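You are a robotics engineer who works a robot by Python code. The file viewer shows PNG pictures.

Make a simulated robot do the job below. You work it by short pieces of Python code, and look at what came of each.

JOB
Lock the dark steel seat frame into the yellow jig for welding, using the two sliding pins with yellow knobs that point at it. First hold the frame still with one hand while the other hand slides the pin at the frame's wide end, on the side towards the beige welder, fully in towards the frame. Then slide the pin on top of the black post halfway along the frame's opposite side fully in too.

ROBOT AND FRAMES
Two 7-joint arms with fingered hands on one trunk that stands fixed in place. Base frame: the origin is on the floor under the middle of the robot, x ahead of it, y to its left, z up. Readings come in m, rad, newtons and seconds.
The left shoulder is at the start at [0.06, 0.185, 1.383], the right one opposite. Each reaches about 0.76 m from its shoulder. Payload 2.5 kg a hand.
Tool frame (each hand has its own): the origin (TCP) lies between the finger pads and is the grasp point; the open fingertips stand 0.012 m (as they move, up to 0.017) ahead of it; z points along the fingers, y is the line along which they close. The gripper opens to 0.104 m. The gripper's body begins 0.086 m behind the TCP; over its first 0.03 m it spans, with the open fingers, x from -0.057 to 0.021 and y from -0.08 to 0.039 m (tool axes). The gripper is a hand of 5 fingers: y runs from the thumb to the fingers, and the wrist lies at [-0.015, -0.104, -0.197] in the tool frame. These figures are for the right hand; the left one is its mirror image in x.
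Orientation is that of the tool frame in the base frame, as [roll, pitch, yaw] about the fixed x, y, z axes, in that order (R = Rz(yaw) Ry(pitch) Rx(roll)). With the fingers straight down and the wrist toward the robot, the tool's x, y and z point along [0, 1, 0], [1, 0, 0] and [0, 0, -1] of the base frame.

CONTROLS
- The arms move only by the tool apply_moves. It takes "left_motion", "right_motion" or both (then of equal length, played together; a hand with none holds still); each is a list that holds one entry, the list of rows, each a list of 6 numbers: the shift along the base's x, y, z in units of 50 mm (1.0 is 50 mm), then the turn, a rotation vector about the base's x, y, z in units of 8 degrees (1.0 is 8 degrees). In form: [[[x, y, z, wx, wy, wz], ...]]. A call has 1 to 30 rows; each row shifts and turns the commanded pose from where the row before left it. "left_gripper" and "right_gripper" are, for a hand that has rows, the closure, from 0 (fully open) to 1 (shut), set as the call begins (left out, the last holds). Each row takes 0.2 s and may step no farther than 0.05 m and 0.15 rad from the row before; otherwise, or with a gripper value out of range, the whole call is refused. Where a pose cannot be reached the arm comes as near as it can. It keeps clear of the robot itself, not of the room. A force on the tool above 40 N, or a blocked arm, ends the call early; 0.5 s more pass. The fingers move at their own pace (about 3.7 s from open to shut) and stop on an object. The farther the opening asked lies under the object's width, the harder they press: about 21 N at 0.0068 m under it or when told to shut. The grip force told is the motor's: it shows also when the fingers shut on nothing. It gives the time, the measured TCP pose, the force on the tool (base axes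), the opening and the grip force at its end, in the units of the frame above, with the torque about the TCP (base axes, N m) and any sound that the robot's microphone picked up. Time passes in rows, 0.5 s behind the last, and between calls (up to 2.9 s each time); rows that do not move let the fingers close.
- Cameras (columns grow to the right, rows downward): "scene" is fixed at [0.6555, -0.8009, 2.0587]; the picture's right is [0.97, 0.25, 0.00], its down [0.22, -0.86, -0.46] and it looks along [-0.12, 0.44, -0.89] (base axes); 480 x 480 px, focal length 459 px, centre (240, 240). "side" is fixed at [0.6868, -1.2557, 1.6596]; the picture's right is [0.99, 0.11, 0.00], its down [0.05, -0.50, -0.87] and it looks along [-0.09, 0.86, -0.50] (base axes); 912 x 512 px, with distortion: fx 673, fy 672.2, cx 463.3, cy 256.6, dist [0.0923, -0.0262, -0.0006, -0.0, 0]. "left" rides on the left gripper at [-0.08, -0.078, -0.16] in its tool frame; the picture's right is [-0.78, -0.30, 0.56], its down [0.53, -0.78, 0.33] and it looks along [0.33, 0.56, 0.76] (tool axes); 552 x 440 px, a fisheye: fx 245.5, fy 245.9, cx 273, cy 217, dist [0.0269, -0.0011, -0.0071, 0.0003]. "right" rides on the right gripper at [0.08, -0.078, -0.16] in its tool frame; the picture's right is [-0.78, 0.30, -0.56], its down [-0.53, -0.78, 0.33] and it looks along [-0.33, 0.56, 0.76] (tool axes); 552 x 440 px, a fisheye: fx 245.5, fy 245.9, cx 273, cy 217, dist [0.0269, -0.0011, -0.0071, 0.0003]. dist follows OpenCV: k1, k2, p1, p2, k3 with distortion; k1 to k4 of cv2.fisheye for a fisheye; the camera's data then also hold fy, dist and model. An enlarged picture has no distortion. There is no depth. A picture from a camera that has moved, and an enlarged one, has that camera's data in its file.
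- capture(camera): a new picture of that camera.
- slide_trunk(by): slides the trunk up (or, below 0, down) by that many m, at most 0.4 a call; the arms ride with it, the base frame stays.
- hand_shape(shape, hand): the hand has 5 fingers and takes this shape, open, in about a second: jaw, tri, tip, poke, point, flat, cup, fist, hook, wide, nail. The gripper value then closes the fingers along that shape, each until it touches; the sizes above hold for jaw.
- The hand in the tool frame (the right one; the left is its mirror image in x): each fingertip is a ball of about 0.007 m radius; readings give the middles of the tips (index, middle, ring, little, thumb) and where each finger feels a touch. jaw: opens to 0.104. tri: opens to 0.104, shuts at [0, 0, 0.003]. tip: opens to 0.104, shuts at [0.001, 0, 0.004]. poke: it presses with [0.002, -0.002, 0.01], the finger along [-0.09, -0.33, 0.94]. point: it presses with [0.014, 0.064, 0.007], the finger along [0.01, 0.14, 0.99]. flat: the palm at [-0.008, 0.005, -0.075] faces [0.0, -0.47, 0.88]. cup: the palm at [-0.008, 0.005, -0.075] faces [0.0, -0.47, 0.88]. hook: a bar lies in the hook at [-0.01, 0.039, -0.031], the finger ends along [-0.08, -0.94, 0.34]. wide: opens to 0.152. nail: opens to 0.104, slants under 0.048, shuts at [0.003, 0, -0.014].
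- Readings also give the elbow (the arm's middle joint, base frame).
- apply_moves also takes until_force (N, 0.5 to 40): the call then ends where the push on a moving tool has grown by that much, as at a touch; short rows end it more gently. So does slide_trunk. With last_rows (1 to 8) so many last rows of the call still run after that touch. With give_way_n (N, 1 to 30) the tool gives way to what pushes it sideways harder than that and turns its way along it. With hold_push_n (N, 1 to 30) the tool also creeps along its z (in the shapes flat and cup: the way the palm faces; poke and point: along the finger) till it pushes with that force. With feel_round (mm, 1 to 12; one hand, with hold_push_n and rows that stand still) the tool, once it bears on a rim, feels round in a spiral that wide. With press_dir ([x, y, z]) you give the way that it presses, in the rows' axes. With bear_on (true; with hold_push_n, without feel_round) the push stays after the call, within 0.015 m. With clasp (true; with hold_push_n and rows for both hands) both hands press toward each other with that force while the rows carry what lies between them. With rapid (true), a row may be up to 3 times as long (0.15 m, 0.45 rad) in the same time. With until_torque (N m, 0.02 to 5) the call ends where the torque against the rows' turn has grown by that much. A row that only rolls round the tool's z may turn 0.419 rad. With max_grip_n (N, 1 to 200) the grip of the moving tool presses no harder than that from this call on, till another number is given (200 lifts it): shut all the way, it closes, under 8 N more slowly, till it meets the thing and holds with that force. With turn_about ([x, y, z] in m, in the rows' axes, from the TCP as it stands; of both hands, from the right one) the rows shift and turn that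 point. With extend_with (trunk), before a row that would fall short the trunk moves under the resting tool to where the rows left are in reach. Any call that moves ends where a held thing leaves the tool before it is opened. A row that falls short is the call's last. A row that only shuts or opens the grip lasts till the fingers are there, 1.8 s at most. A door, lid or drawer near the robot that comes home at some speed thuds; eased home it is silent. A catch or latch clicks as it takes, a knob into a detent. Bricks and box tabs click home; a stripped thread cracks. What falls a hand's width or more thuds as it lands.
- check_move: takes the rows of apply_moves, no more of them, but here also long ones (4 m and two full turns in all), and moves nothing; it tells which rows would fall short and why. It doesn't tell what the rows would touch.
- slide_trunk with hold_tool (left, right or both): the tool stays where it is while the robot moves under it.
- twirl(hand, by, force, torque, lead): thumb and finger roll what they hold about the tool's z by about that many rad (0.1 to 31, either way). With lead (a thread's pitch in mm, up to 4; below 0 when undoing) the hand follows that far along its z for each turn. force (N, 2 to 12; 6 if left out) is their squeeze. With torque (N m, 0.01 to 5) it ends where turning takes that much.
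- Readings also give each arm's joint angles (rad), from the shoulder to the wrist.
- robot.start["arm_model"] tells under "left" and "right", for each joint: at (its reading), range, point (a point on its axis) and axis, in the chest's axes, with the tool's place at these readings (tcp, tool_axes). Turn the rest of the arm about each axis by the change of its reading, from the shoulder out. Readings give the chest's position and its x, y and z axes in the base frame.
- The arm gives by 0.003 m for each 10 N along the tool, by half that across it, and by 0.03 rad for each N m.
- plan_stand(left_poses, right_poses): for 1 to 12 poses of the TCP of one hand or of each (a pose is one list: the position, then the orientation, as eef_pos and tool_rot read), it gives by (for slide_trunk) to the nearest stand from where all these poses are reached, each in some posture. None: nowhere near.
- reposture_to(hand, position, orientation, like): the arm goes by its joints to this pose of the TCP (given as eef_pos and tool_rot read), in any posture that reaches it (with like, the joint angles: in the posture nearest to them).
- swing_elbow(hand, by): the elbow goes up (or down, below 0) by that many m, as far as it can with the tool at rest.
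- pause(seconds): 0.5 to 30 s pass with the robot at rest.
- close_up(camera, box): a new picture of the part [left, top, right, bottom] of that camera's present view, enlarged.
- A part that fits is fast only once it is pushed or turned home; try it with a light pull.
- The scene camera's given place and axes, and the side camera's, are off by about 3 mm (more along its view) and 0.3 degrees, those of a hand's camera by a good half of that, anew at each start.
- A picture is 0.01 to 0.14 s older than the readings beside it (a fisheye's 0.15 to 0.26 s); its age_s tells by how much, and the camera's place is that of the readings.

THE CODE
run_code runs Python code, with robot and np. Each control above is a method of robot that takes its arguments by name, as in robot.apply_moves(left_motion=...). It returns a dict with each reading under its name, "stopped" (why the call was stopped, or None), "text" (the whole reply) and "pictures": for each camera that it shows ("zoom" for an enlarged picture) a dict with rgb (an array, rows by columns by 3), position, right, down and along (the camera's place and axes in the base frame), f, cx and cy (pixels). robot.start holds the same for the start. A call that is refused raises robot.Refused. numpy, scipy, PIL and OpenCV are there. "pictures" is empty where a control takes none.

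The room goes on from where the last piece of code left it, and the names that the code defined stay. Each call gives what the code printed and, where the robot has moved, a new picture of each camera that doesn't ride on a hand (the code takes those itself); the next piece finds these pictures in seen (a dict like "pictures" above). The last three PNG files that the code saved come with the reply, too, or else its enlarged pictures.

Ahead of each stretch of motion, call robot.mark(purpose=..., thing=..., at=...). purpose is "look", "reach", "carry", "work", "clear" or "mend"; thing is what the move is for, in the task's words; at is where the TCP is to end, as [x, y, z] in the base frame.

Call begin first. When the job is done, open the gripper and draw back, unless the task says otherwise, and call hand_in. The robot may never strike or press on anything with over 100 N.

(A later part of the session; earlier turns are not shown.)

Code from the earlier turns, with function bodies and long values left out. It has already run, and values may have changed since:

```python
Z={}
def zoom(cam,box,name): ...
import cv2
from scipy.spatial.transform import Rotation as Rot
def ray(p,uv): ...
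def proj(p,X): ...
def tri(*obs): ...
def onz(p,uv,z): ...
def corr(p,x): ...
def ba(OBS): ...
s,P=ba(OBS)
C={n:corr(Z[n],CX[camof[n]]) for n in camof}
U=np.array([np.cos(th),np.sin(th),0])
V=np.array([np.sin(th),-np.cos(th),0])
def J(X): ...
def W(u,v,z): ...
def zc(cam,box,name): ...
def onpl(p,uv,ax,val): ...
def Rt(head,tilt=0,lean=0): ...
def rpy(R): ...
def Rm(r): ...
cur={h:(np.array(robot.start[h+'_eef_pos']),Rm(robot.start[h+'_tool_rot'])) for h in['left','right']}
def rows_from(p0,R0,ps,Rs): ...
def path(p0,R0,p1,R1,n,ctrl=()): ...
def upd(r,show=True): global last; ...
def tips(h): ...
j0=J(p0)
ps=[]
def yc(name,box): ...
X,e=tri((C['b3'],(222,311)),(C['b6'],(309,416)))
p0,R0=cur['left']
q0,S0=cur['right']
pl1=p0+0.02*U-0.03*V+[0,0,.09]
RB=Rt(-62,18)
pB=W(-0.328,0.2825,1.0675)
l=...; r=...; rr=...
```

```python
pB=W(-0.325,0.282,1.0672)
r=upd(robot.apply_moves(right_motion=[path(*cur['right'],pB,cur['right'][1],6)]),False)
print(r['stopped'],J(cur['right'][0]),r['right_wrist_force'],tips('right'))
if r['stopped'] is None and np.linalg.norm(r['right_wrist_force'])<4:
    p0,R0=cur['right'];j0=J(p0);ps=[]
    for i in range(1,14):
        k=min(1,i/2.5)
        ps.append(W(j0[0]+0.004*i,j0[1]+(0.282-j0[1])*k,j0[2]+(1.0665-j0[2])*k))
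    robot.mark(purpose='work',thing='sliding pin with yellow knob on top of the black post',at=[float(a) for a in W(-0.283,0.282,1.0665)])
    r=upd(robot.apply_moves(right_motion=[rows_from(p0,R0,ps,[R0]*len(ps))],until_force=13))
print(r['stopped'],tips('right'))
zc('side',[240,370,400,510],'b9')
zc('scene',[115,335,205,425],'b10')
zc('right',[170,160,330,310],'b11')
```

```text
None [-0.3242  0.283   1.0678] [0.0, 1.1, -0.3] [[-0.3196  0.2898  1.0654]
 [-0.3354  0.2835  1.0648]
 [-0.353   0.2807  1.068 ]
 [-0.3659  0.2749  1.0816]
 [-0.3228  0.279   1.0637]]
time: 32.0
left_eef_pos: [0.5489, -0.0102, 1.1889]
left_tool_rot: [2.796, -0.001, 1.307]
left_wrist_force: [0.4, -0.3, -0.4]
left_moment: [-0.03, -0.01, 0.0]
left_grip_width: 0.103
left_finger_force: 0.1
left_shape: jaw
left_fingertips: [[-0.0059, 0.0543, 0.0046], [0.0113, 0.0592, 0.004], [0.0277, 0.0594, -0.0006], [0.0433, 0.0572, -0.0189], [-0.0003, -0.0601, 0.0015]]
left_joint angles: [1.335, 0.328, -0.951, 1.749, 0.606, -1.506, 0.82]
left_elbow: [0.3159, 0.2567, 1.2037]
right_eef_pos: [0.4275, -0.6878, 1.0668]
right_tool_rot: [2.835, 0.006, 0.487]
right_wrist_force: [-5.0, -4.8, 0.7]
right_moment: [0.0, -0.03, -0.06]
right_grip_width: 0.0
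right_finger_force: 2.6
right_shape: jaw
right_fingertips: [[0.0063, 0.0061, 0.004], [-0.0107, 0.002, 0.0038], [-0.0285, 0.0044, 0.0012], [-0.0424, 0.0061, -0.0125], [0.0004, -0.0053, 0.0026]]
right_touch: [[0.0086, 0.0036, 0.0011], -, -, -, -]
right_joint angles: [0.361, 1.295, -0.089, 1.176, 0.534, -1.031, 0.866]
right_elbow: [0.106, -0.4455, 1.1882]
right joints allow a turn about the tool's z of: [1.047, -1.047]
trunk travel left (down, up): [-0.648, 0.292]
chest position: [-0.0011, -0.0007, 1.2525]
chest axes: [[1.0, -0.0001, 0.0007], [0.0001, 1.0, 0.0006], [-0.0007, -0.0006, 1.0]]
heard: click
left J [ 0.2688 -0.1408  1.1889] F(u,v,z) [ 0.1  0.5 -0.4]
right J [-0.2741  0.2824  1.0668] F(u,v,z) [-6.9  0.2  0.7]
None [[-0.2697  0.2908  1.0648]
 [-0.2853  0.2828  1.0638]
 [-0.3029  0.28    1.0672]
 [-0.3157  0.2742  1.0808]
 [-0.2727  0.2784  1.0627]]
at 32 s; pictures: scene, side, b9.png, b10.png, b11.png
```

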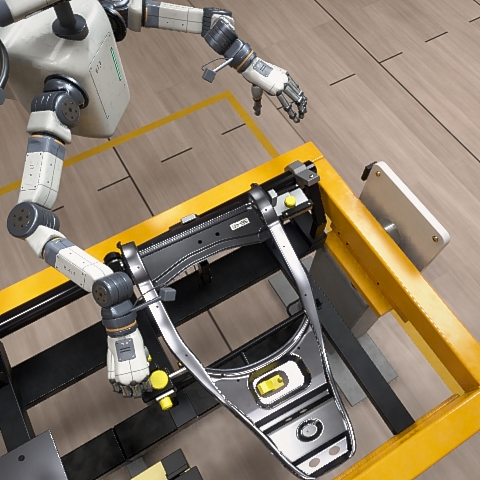

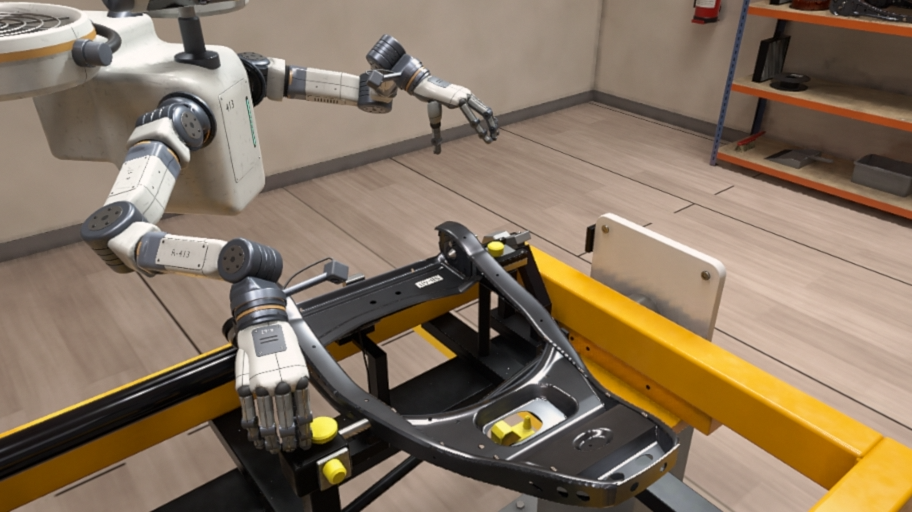

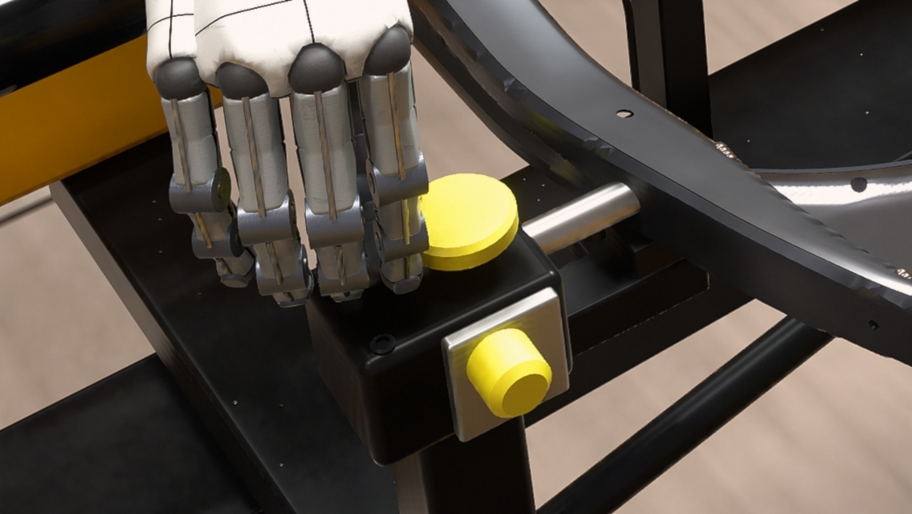

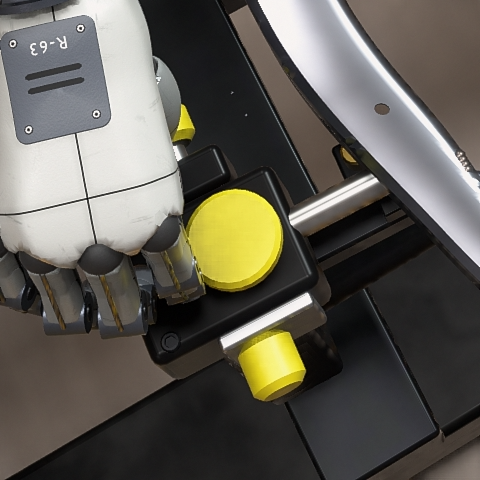

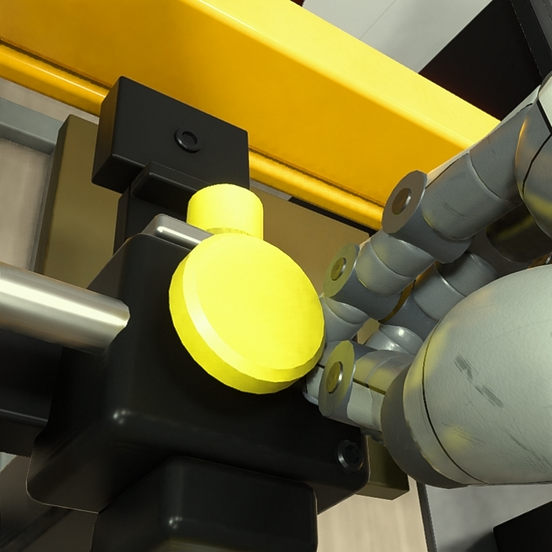

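```python
print(yc('b9',[430,150,540,290]),J(tri((C['b10'],(234,237)),(C['b9'],(459,214)))[0]))
r=upd(robot.apply_moves(right_motion=[[list(0.0015/.05*U)+[0,0,0]]*4],until_force=8))
print(r['stopped'],tips('right'))
zc('side',[240,370,400,510],'b12')
print(yc('b12',[430,150,540,290]))
```

```text
(array([430.   , 518.366]), array([183., 256.])) [-0.2471  0.2836  1.0705]
time: 32.9
left_eef_pos: [0.5486, -0.0104, 1.1891]
left_tool_rot: [2.792, -0.002, 1.308]
left_wrist_force: [0.3, 0.3, 0.4]
left_moment: [-0.01, -0.02, -0.01]
left_grip_width: 0.103
left_finger_force: 0.1
left_shape: jaw
left_fingertips: [[-0.0059, 0.0543, 0.0046], [0.0113, 0.0592, 0.004], [0.0277, 0.0594, -0.0006], [0.0433, 0.0572, -0.0189], [-0.0003, -0.0601, 0.0015]]
left_joint angles: [1.335, 0.328, -0.951, 1.749, 0.606, -1.506, 0.82]
left_elbow: [0.3111, 0.2584, 1.2008]
right_eef_pos: [0.4275, -0.6856, 1.0647]
right_tool_rot: [2.833, 0.01, 0.481]
right_wrist_force: [-10.3, -8.9, 0.5]
right_moment: [0.01, -0.05, -0.09]
right_grip_width: 0.0
right_finger_force: 14.1
right_shape: jaw
right_fingertips: [[0.0063, 0.0061, 0.004], [-0.0111, 0.0019, 0.0026], [-0.0285, 0.0044, 0.0012], [-0.0424, 0.0061, -0.0125], [0.0003, -0.0001, 0.0025]]
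right_joint angles: [0.379, 1.286, -0.098, 1.18, 0.518, -1.047, 0.867]
right_elbow: [0.1063, -0.4448, 1.1881]
right joints allow a turn about the tool's z of: [1.047, -1.047]
trunk travel left (down, up): [-0.648, 0.292]
chest position: [-0.0015, -0.001, 1.2524]
chest axes: [[1.0, 0.0, 0.0011], [0.0, 1.0, 0.0009], [-0.0011, -0.0009, 1.0]]
left J [ 0.2684 -0.1409  1.1891] F(u,v,z) [ 0.4 -0.   0.4]
right J [-0.2727  0.2808  1.0647] F(u,v,z) [-13.6  -0.3   0.5]
None [[-0.2683  0.2892  1.0627]
 [-0.2841  0.2806  1.0629]
 [-0.3014  0.2781  1.0652]
 [-0.3141  0.2723  1.0789]
 [-0.2726  0.2815  1.0623]]
(array([430., 518.]), array([181., 256.]))
at 33 s; pictures: scene, side, b12.png
```

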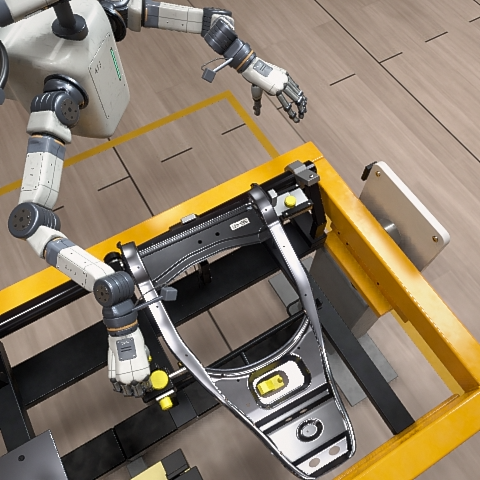

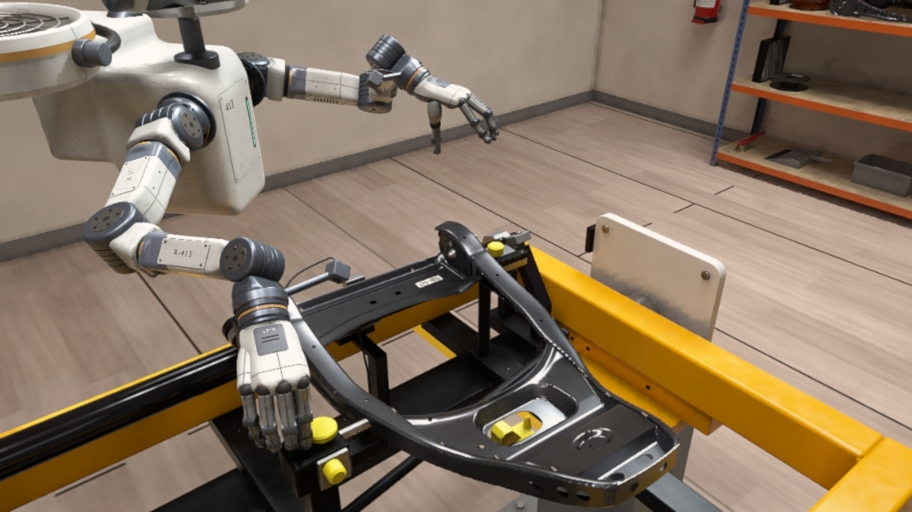

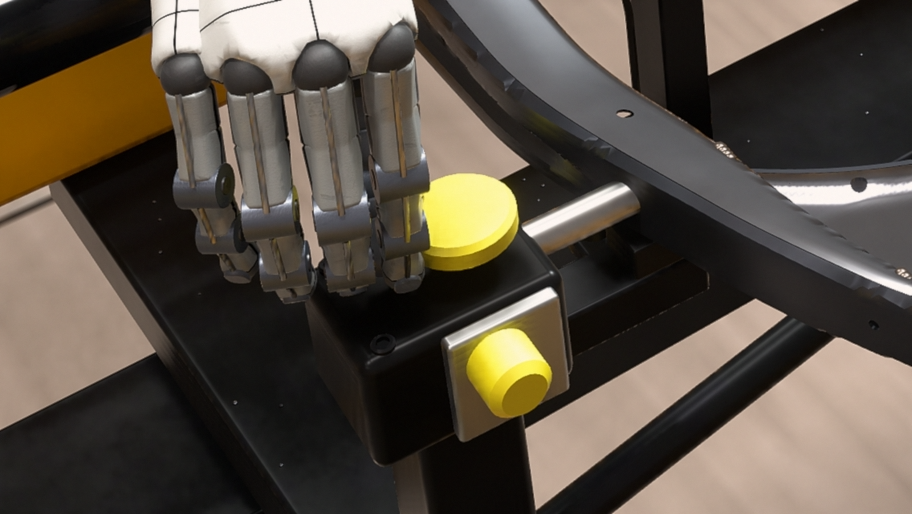

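```python
p0,R0=cur['right'];pe=np.array([0.31,-0.63,1.22]);Re=Rt(-55,15)
ctrl=[p0,p0-0.06*U+[0,0,.02],pe-[0,0,.03],pe]
rv=Rot.from_matrix(Re@R0.T).as_rotvec();ps=[];Rs=[]
for i in range(1,19):
    t=i/18;s_=t+t*t-t**3;pts=ctrl
    while len(pts)>1: pts=[a*(1-s_)+b*s_ for a,b in zip(pts,pts[1:])]
    ps.append(pts[0]);Rs.append(Rot.from_rotvec(rv*s_).as_matrix()@R0)
robot.mark(purpose='clear',thing='yellow knob of the pin on the black post',at=[float(a) for a in pe])
r=upd(robot.apply_moves(right_motion=[rows_from(p0,R0,ps,Rs)],right_gripper=0.0))
zc('side',[240,370,400,510],'b13');zc('side',[430,195,560,305],'a13');zc('scene',[115,335,205,425],'b14')
print(yc('b13',[430,150,540,290]),yc('a13',[400,200,510,300]))
```

```text
time: 36.7
left_eef_pos: [0.5491, -0.0085, 1.1882]
left_tool_rot: [2.794, -0.002, 1.312]
left_wrist_force: [0.9, 0.3, -0.4]
left_moment: [0.0, -0.01, 0.0]
left_grip_width: 0.103
left_finger_force: 0.0
left_shape: jaw
left_fingertips: [[-0.0059, 0.0543, 0.0046], [0.0113, 0.0592, 0.004], [0.0277, 0.0594, -0.0006], [0.0433, 0.0572, -0.0189], [-0.0003, -0.0601, 0.0015]]
left_joint angles: [1.335, 0.328, -0.951, 1.749, 0.606, -1.506, 0.82]
left_elbow: [0.3111, 0.2584, 1.2008]
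right_eef_pos: [0.3154, -0.6252, 1.2202]
right_tool_rot: [2.874, -0.013, 0.619]
right_wrist_force: [0.0, -0.2, 0.7]
right_moment: [0.03, 0.02, 0.0]
right_grip_width: 0.0961
right_finger_force: 0.1
right_shape: jaw
right_fingertips: [[0.0063, 0.0588, 0.0024], [-0.0111, 0.0595, 0.0041], [-0.0268, 0.0601, 0.0], [-0.043, 0.0568, -0.0193], [0.001, -0.0585, 0.0014]]
right_joint angles: [-0.173, 1.251, 1.096, 1.684, 0.693, -1.663, 0.412]
right_elbow: [0.0548, -0.4472, 1.1863]
right joints allow a turn about the tool's z of: [2.094, -1.571]
trunk travel left (down, up): [-0.648, 0.292]
chest position: [0.0012, 0.0003, 1.2517]
chest axes: [[1.0, 0.0, 0.0], [0.0, 1.0, 0.0], [0.0, 0.0, 1.0]]
left J [ 0.27   -0.142   1.1882] F(u,v,z) [ 0.9  0.4 -0.4]
right J [-0.3158  0.161   1.2202] F(u,v,z) [-0.1  0.1  0.7]
(array([430., 519.]), array([183., 269.])) (array([422., 495.]), array([216., 286.]))
at 39 s; pictures: scene, side, b13.png, a13.png, b14.png
```

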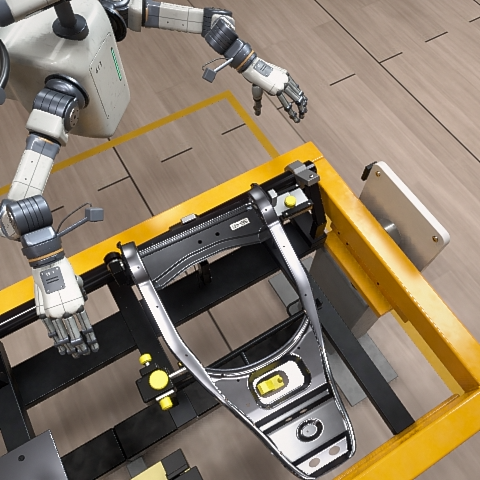

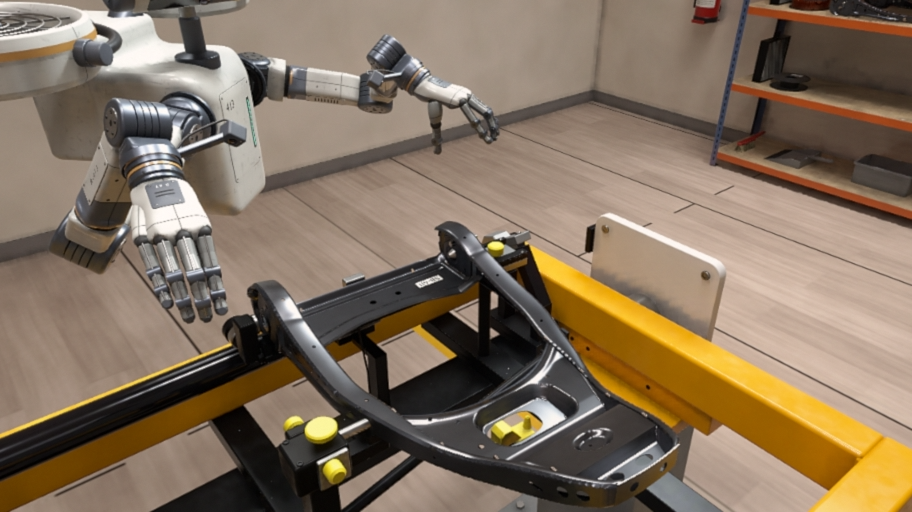

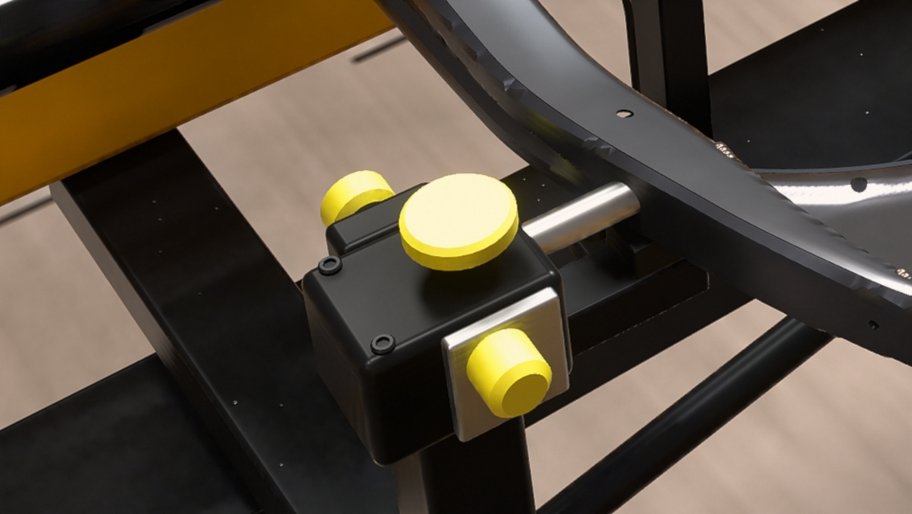

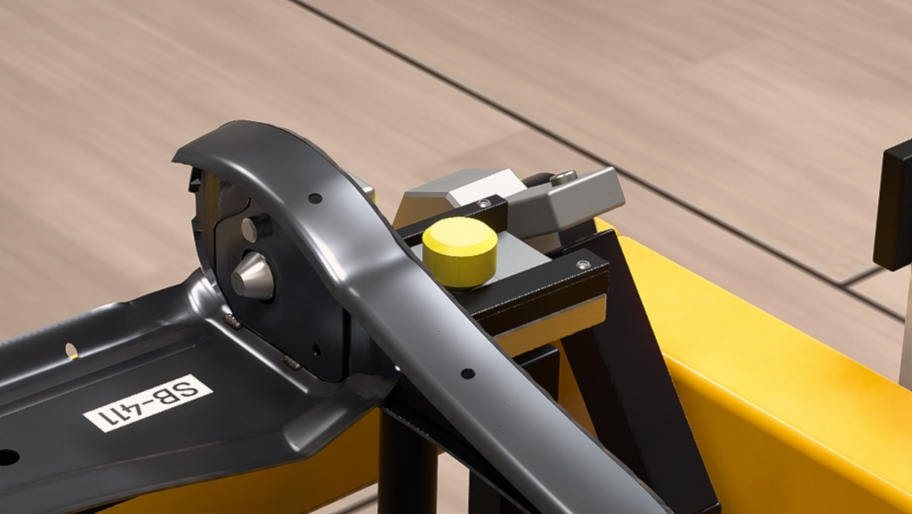

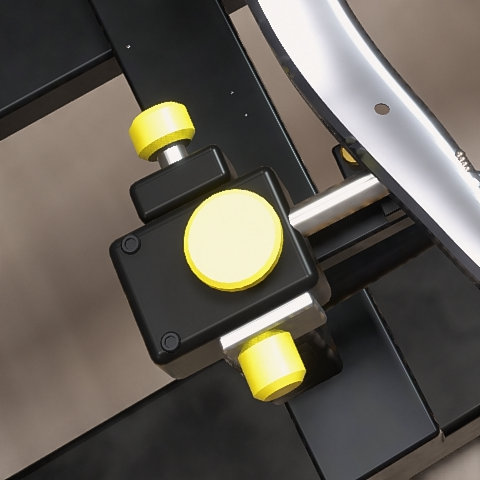

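Request:
hand_in()

```text
Handed in.
```

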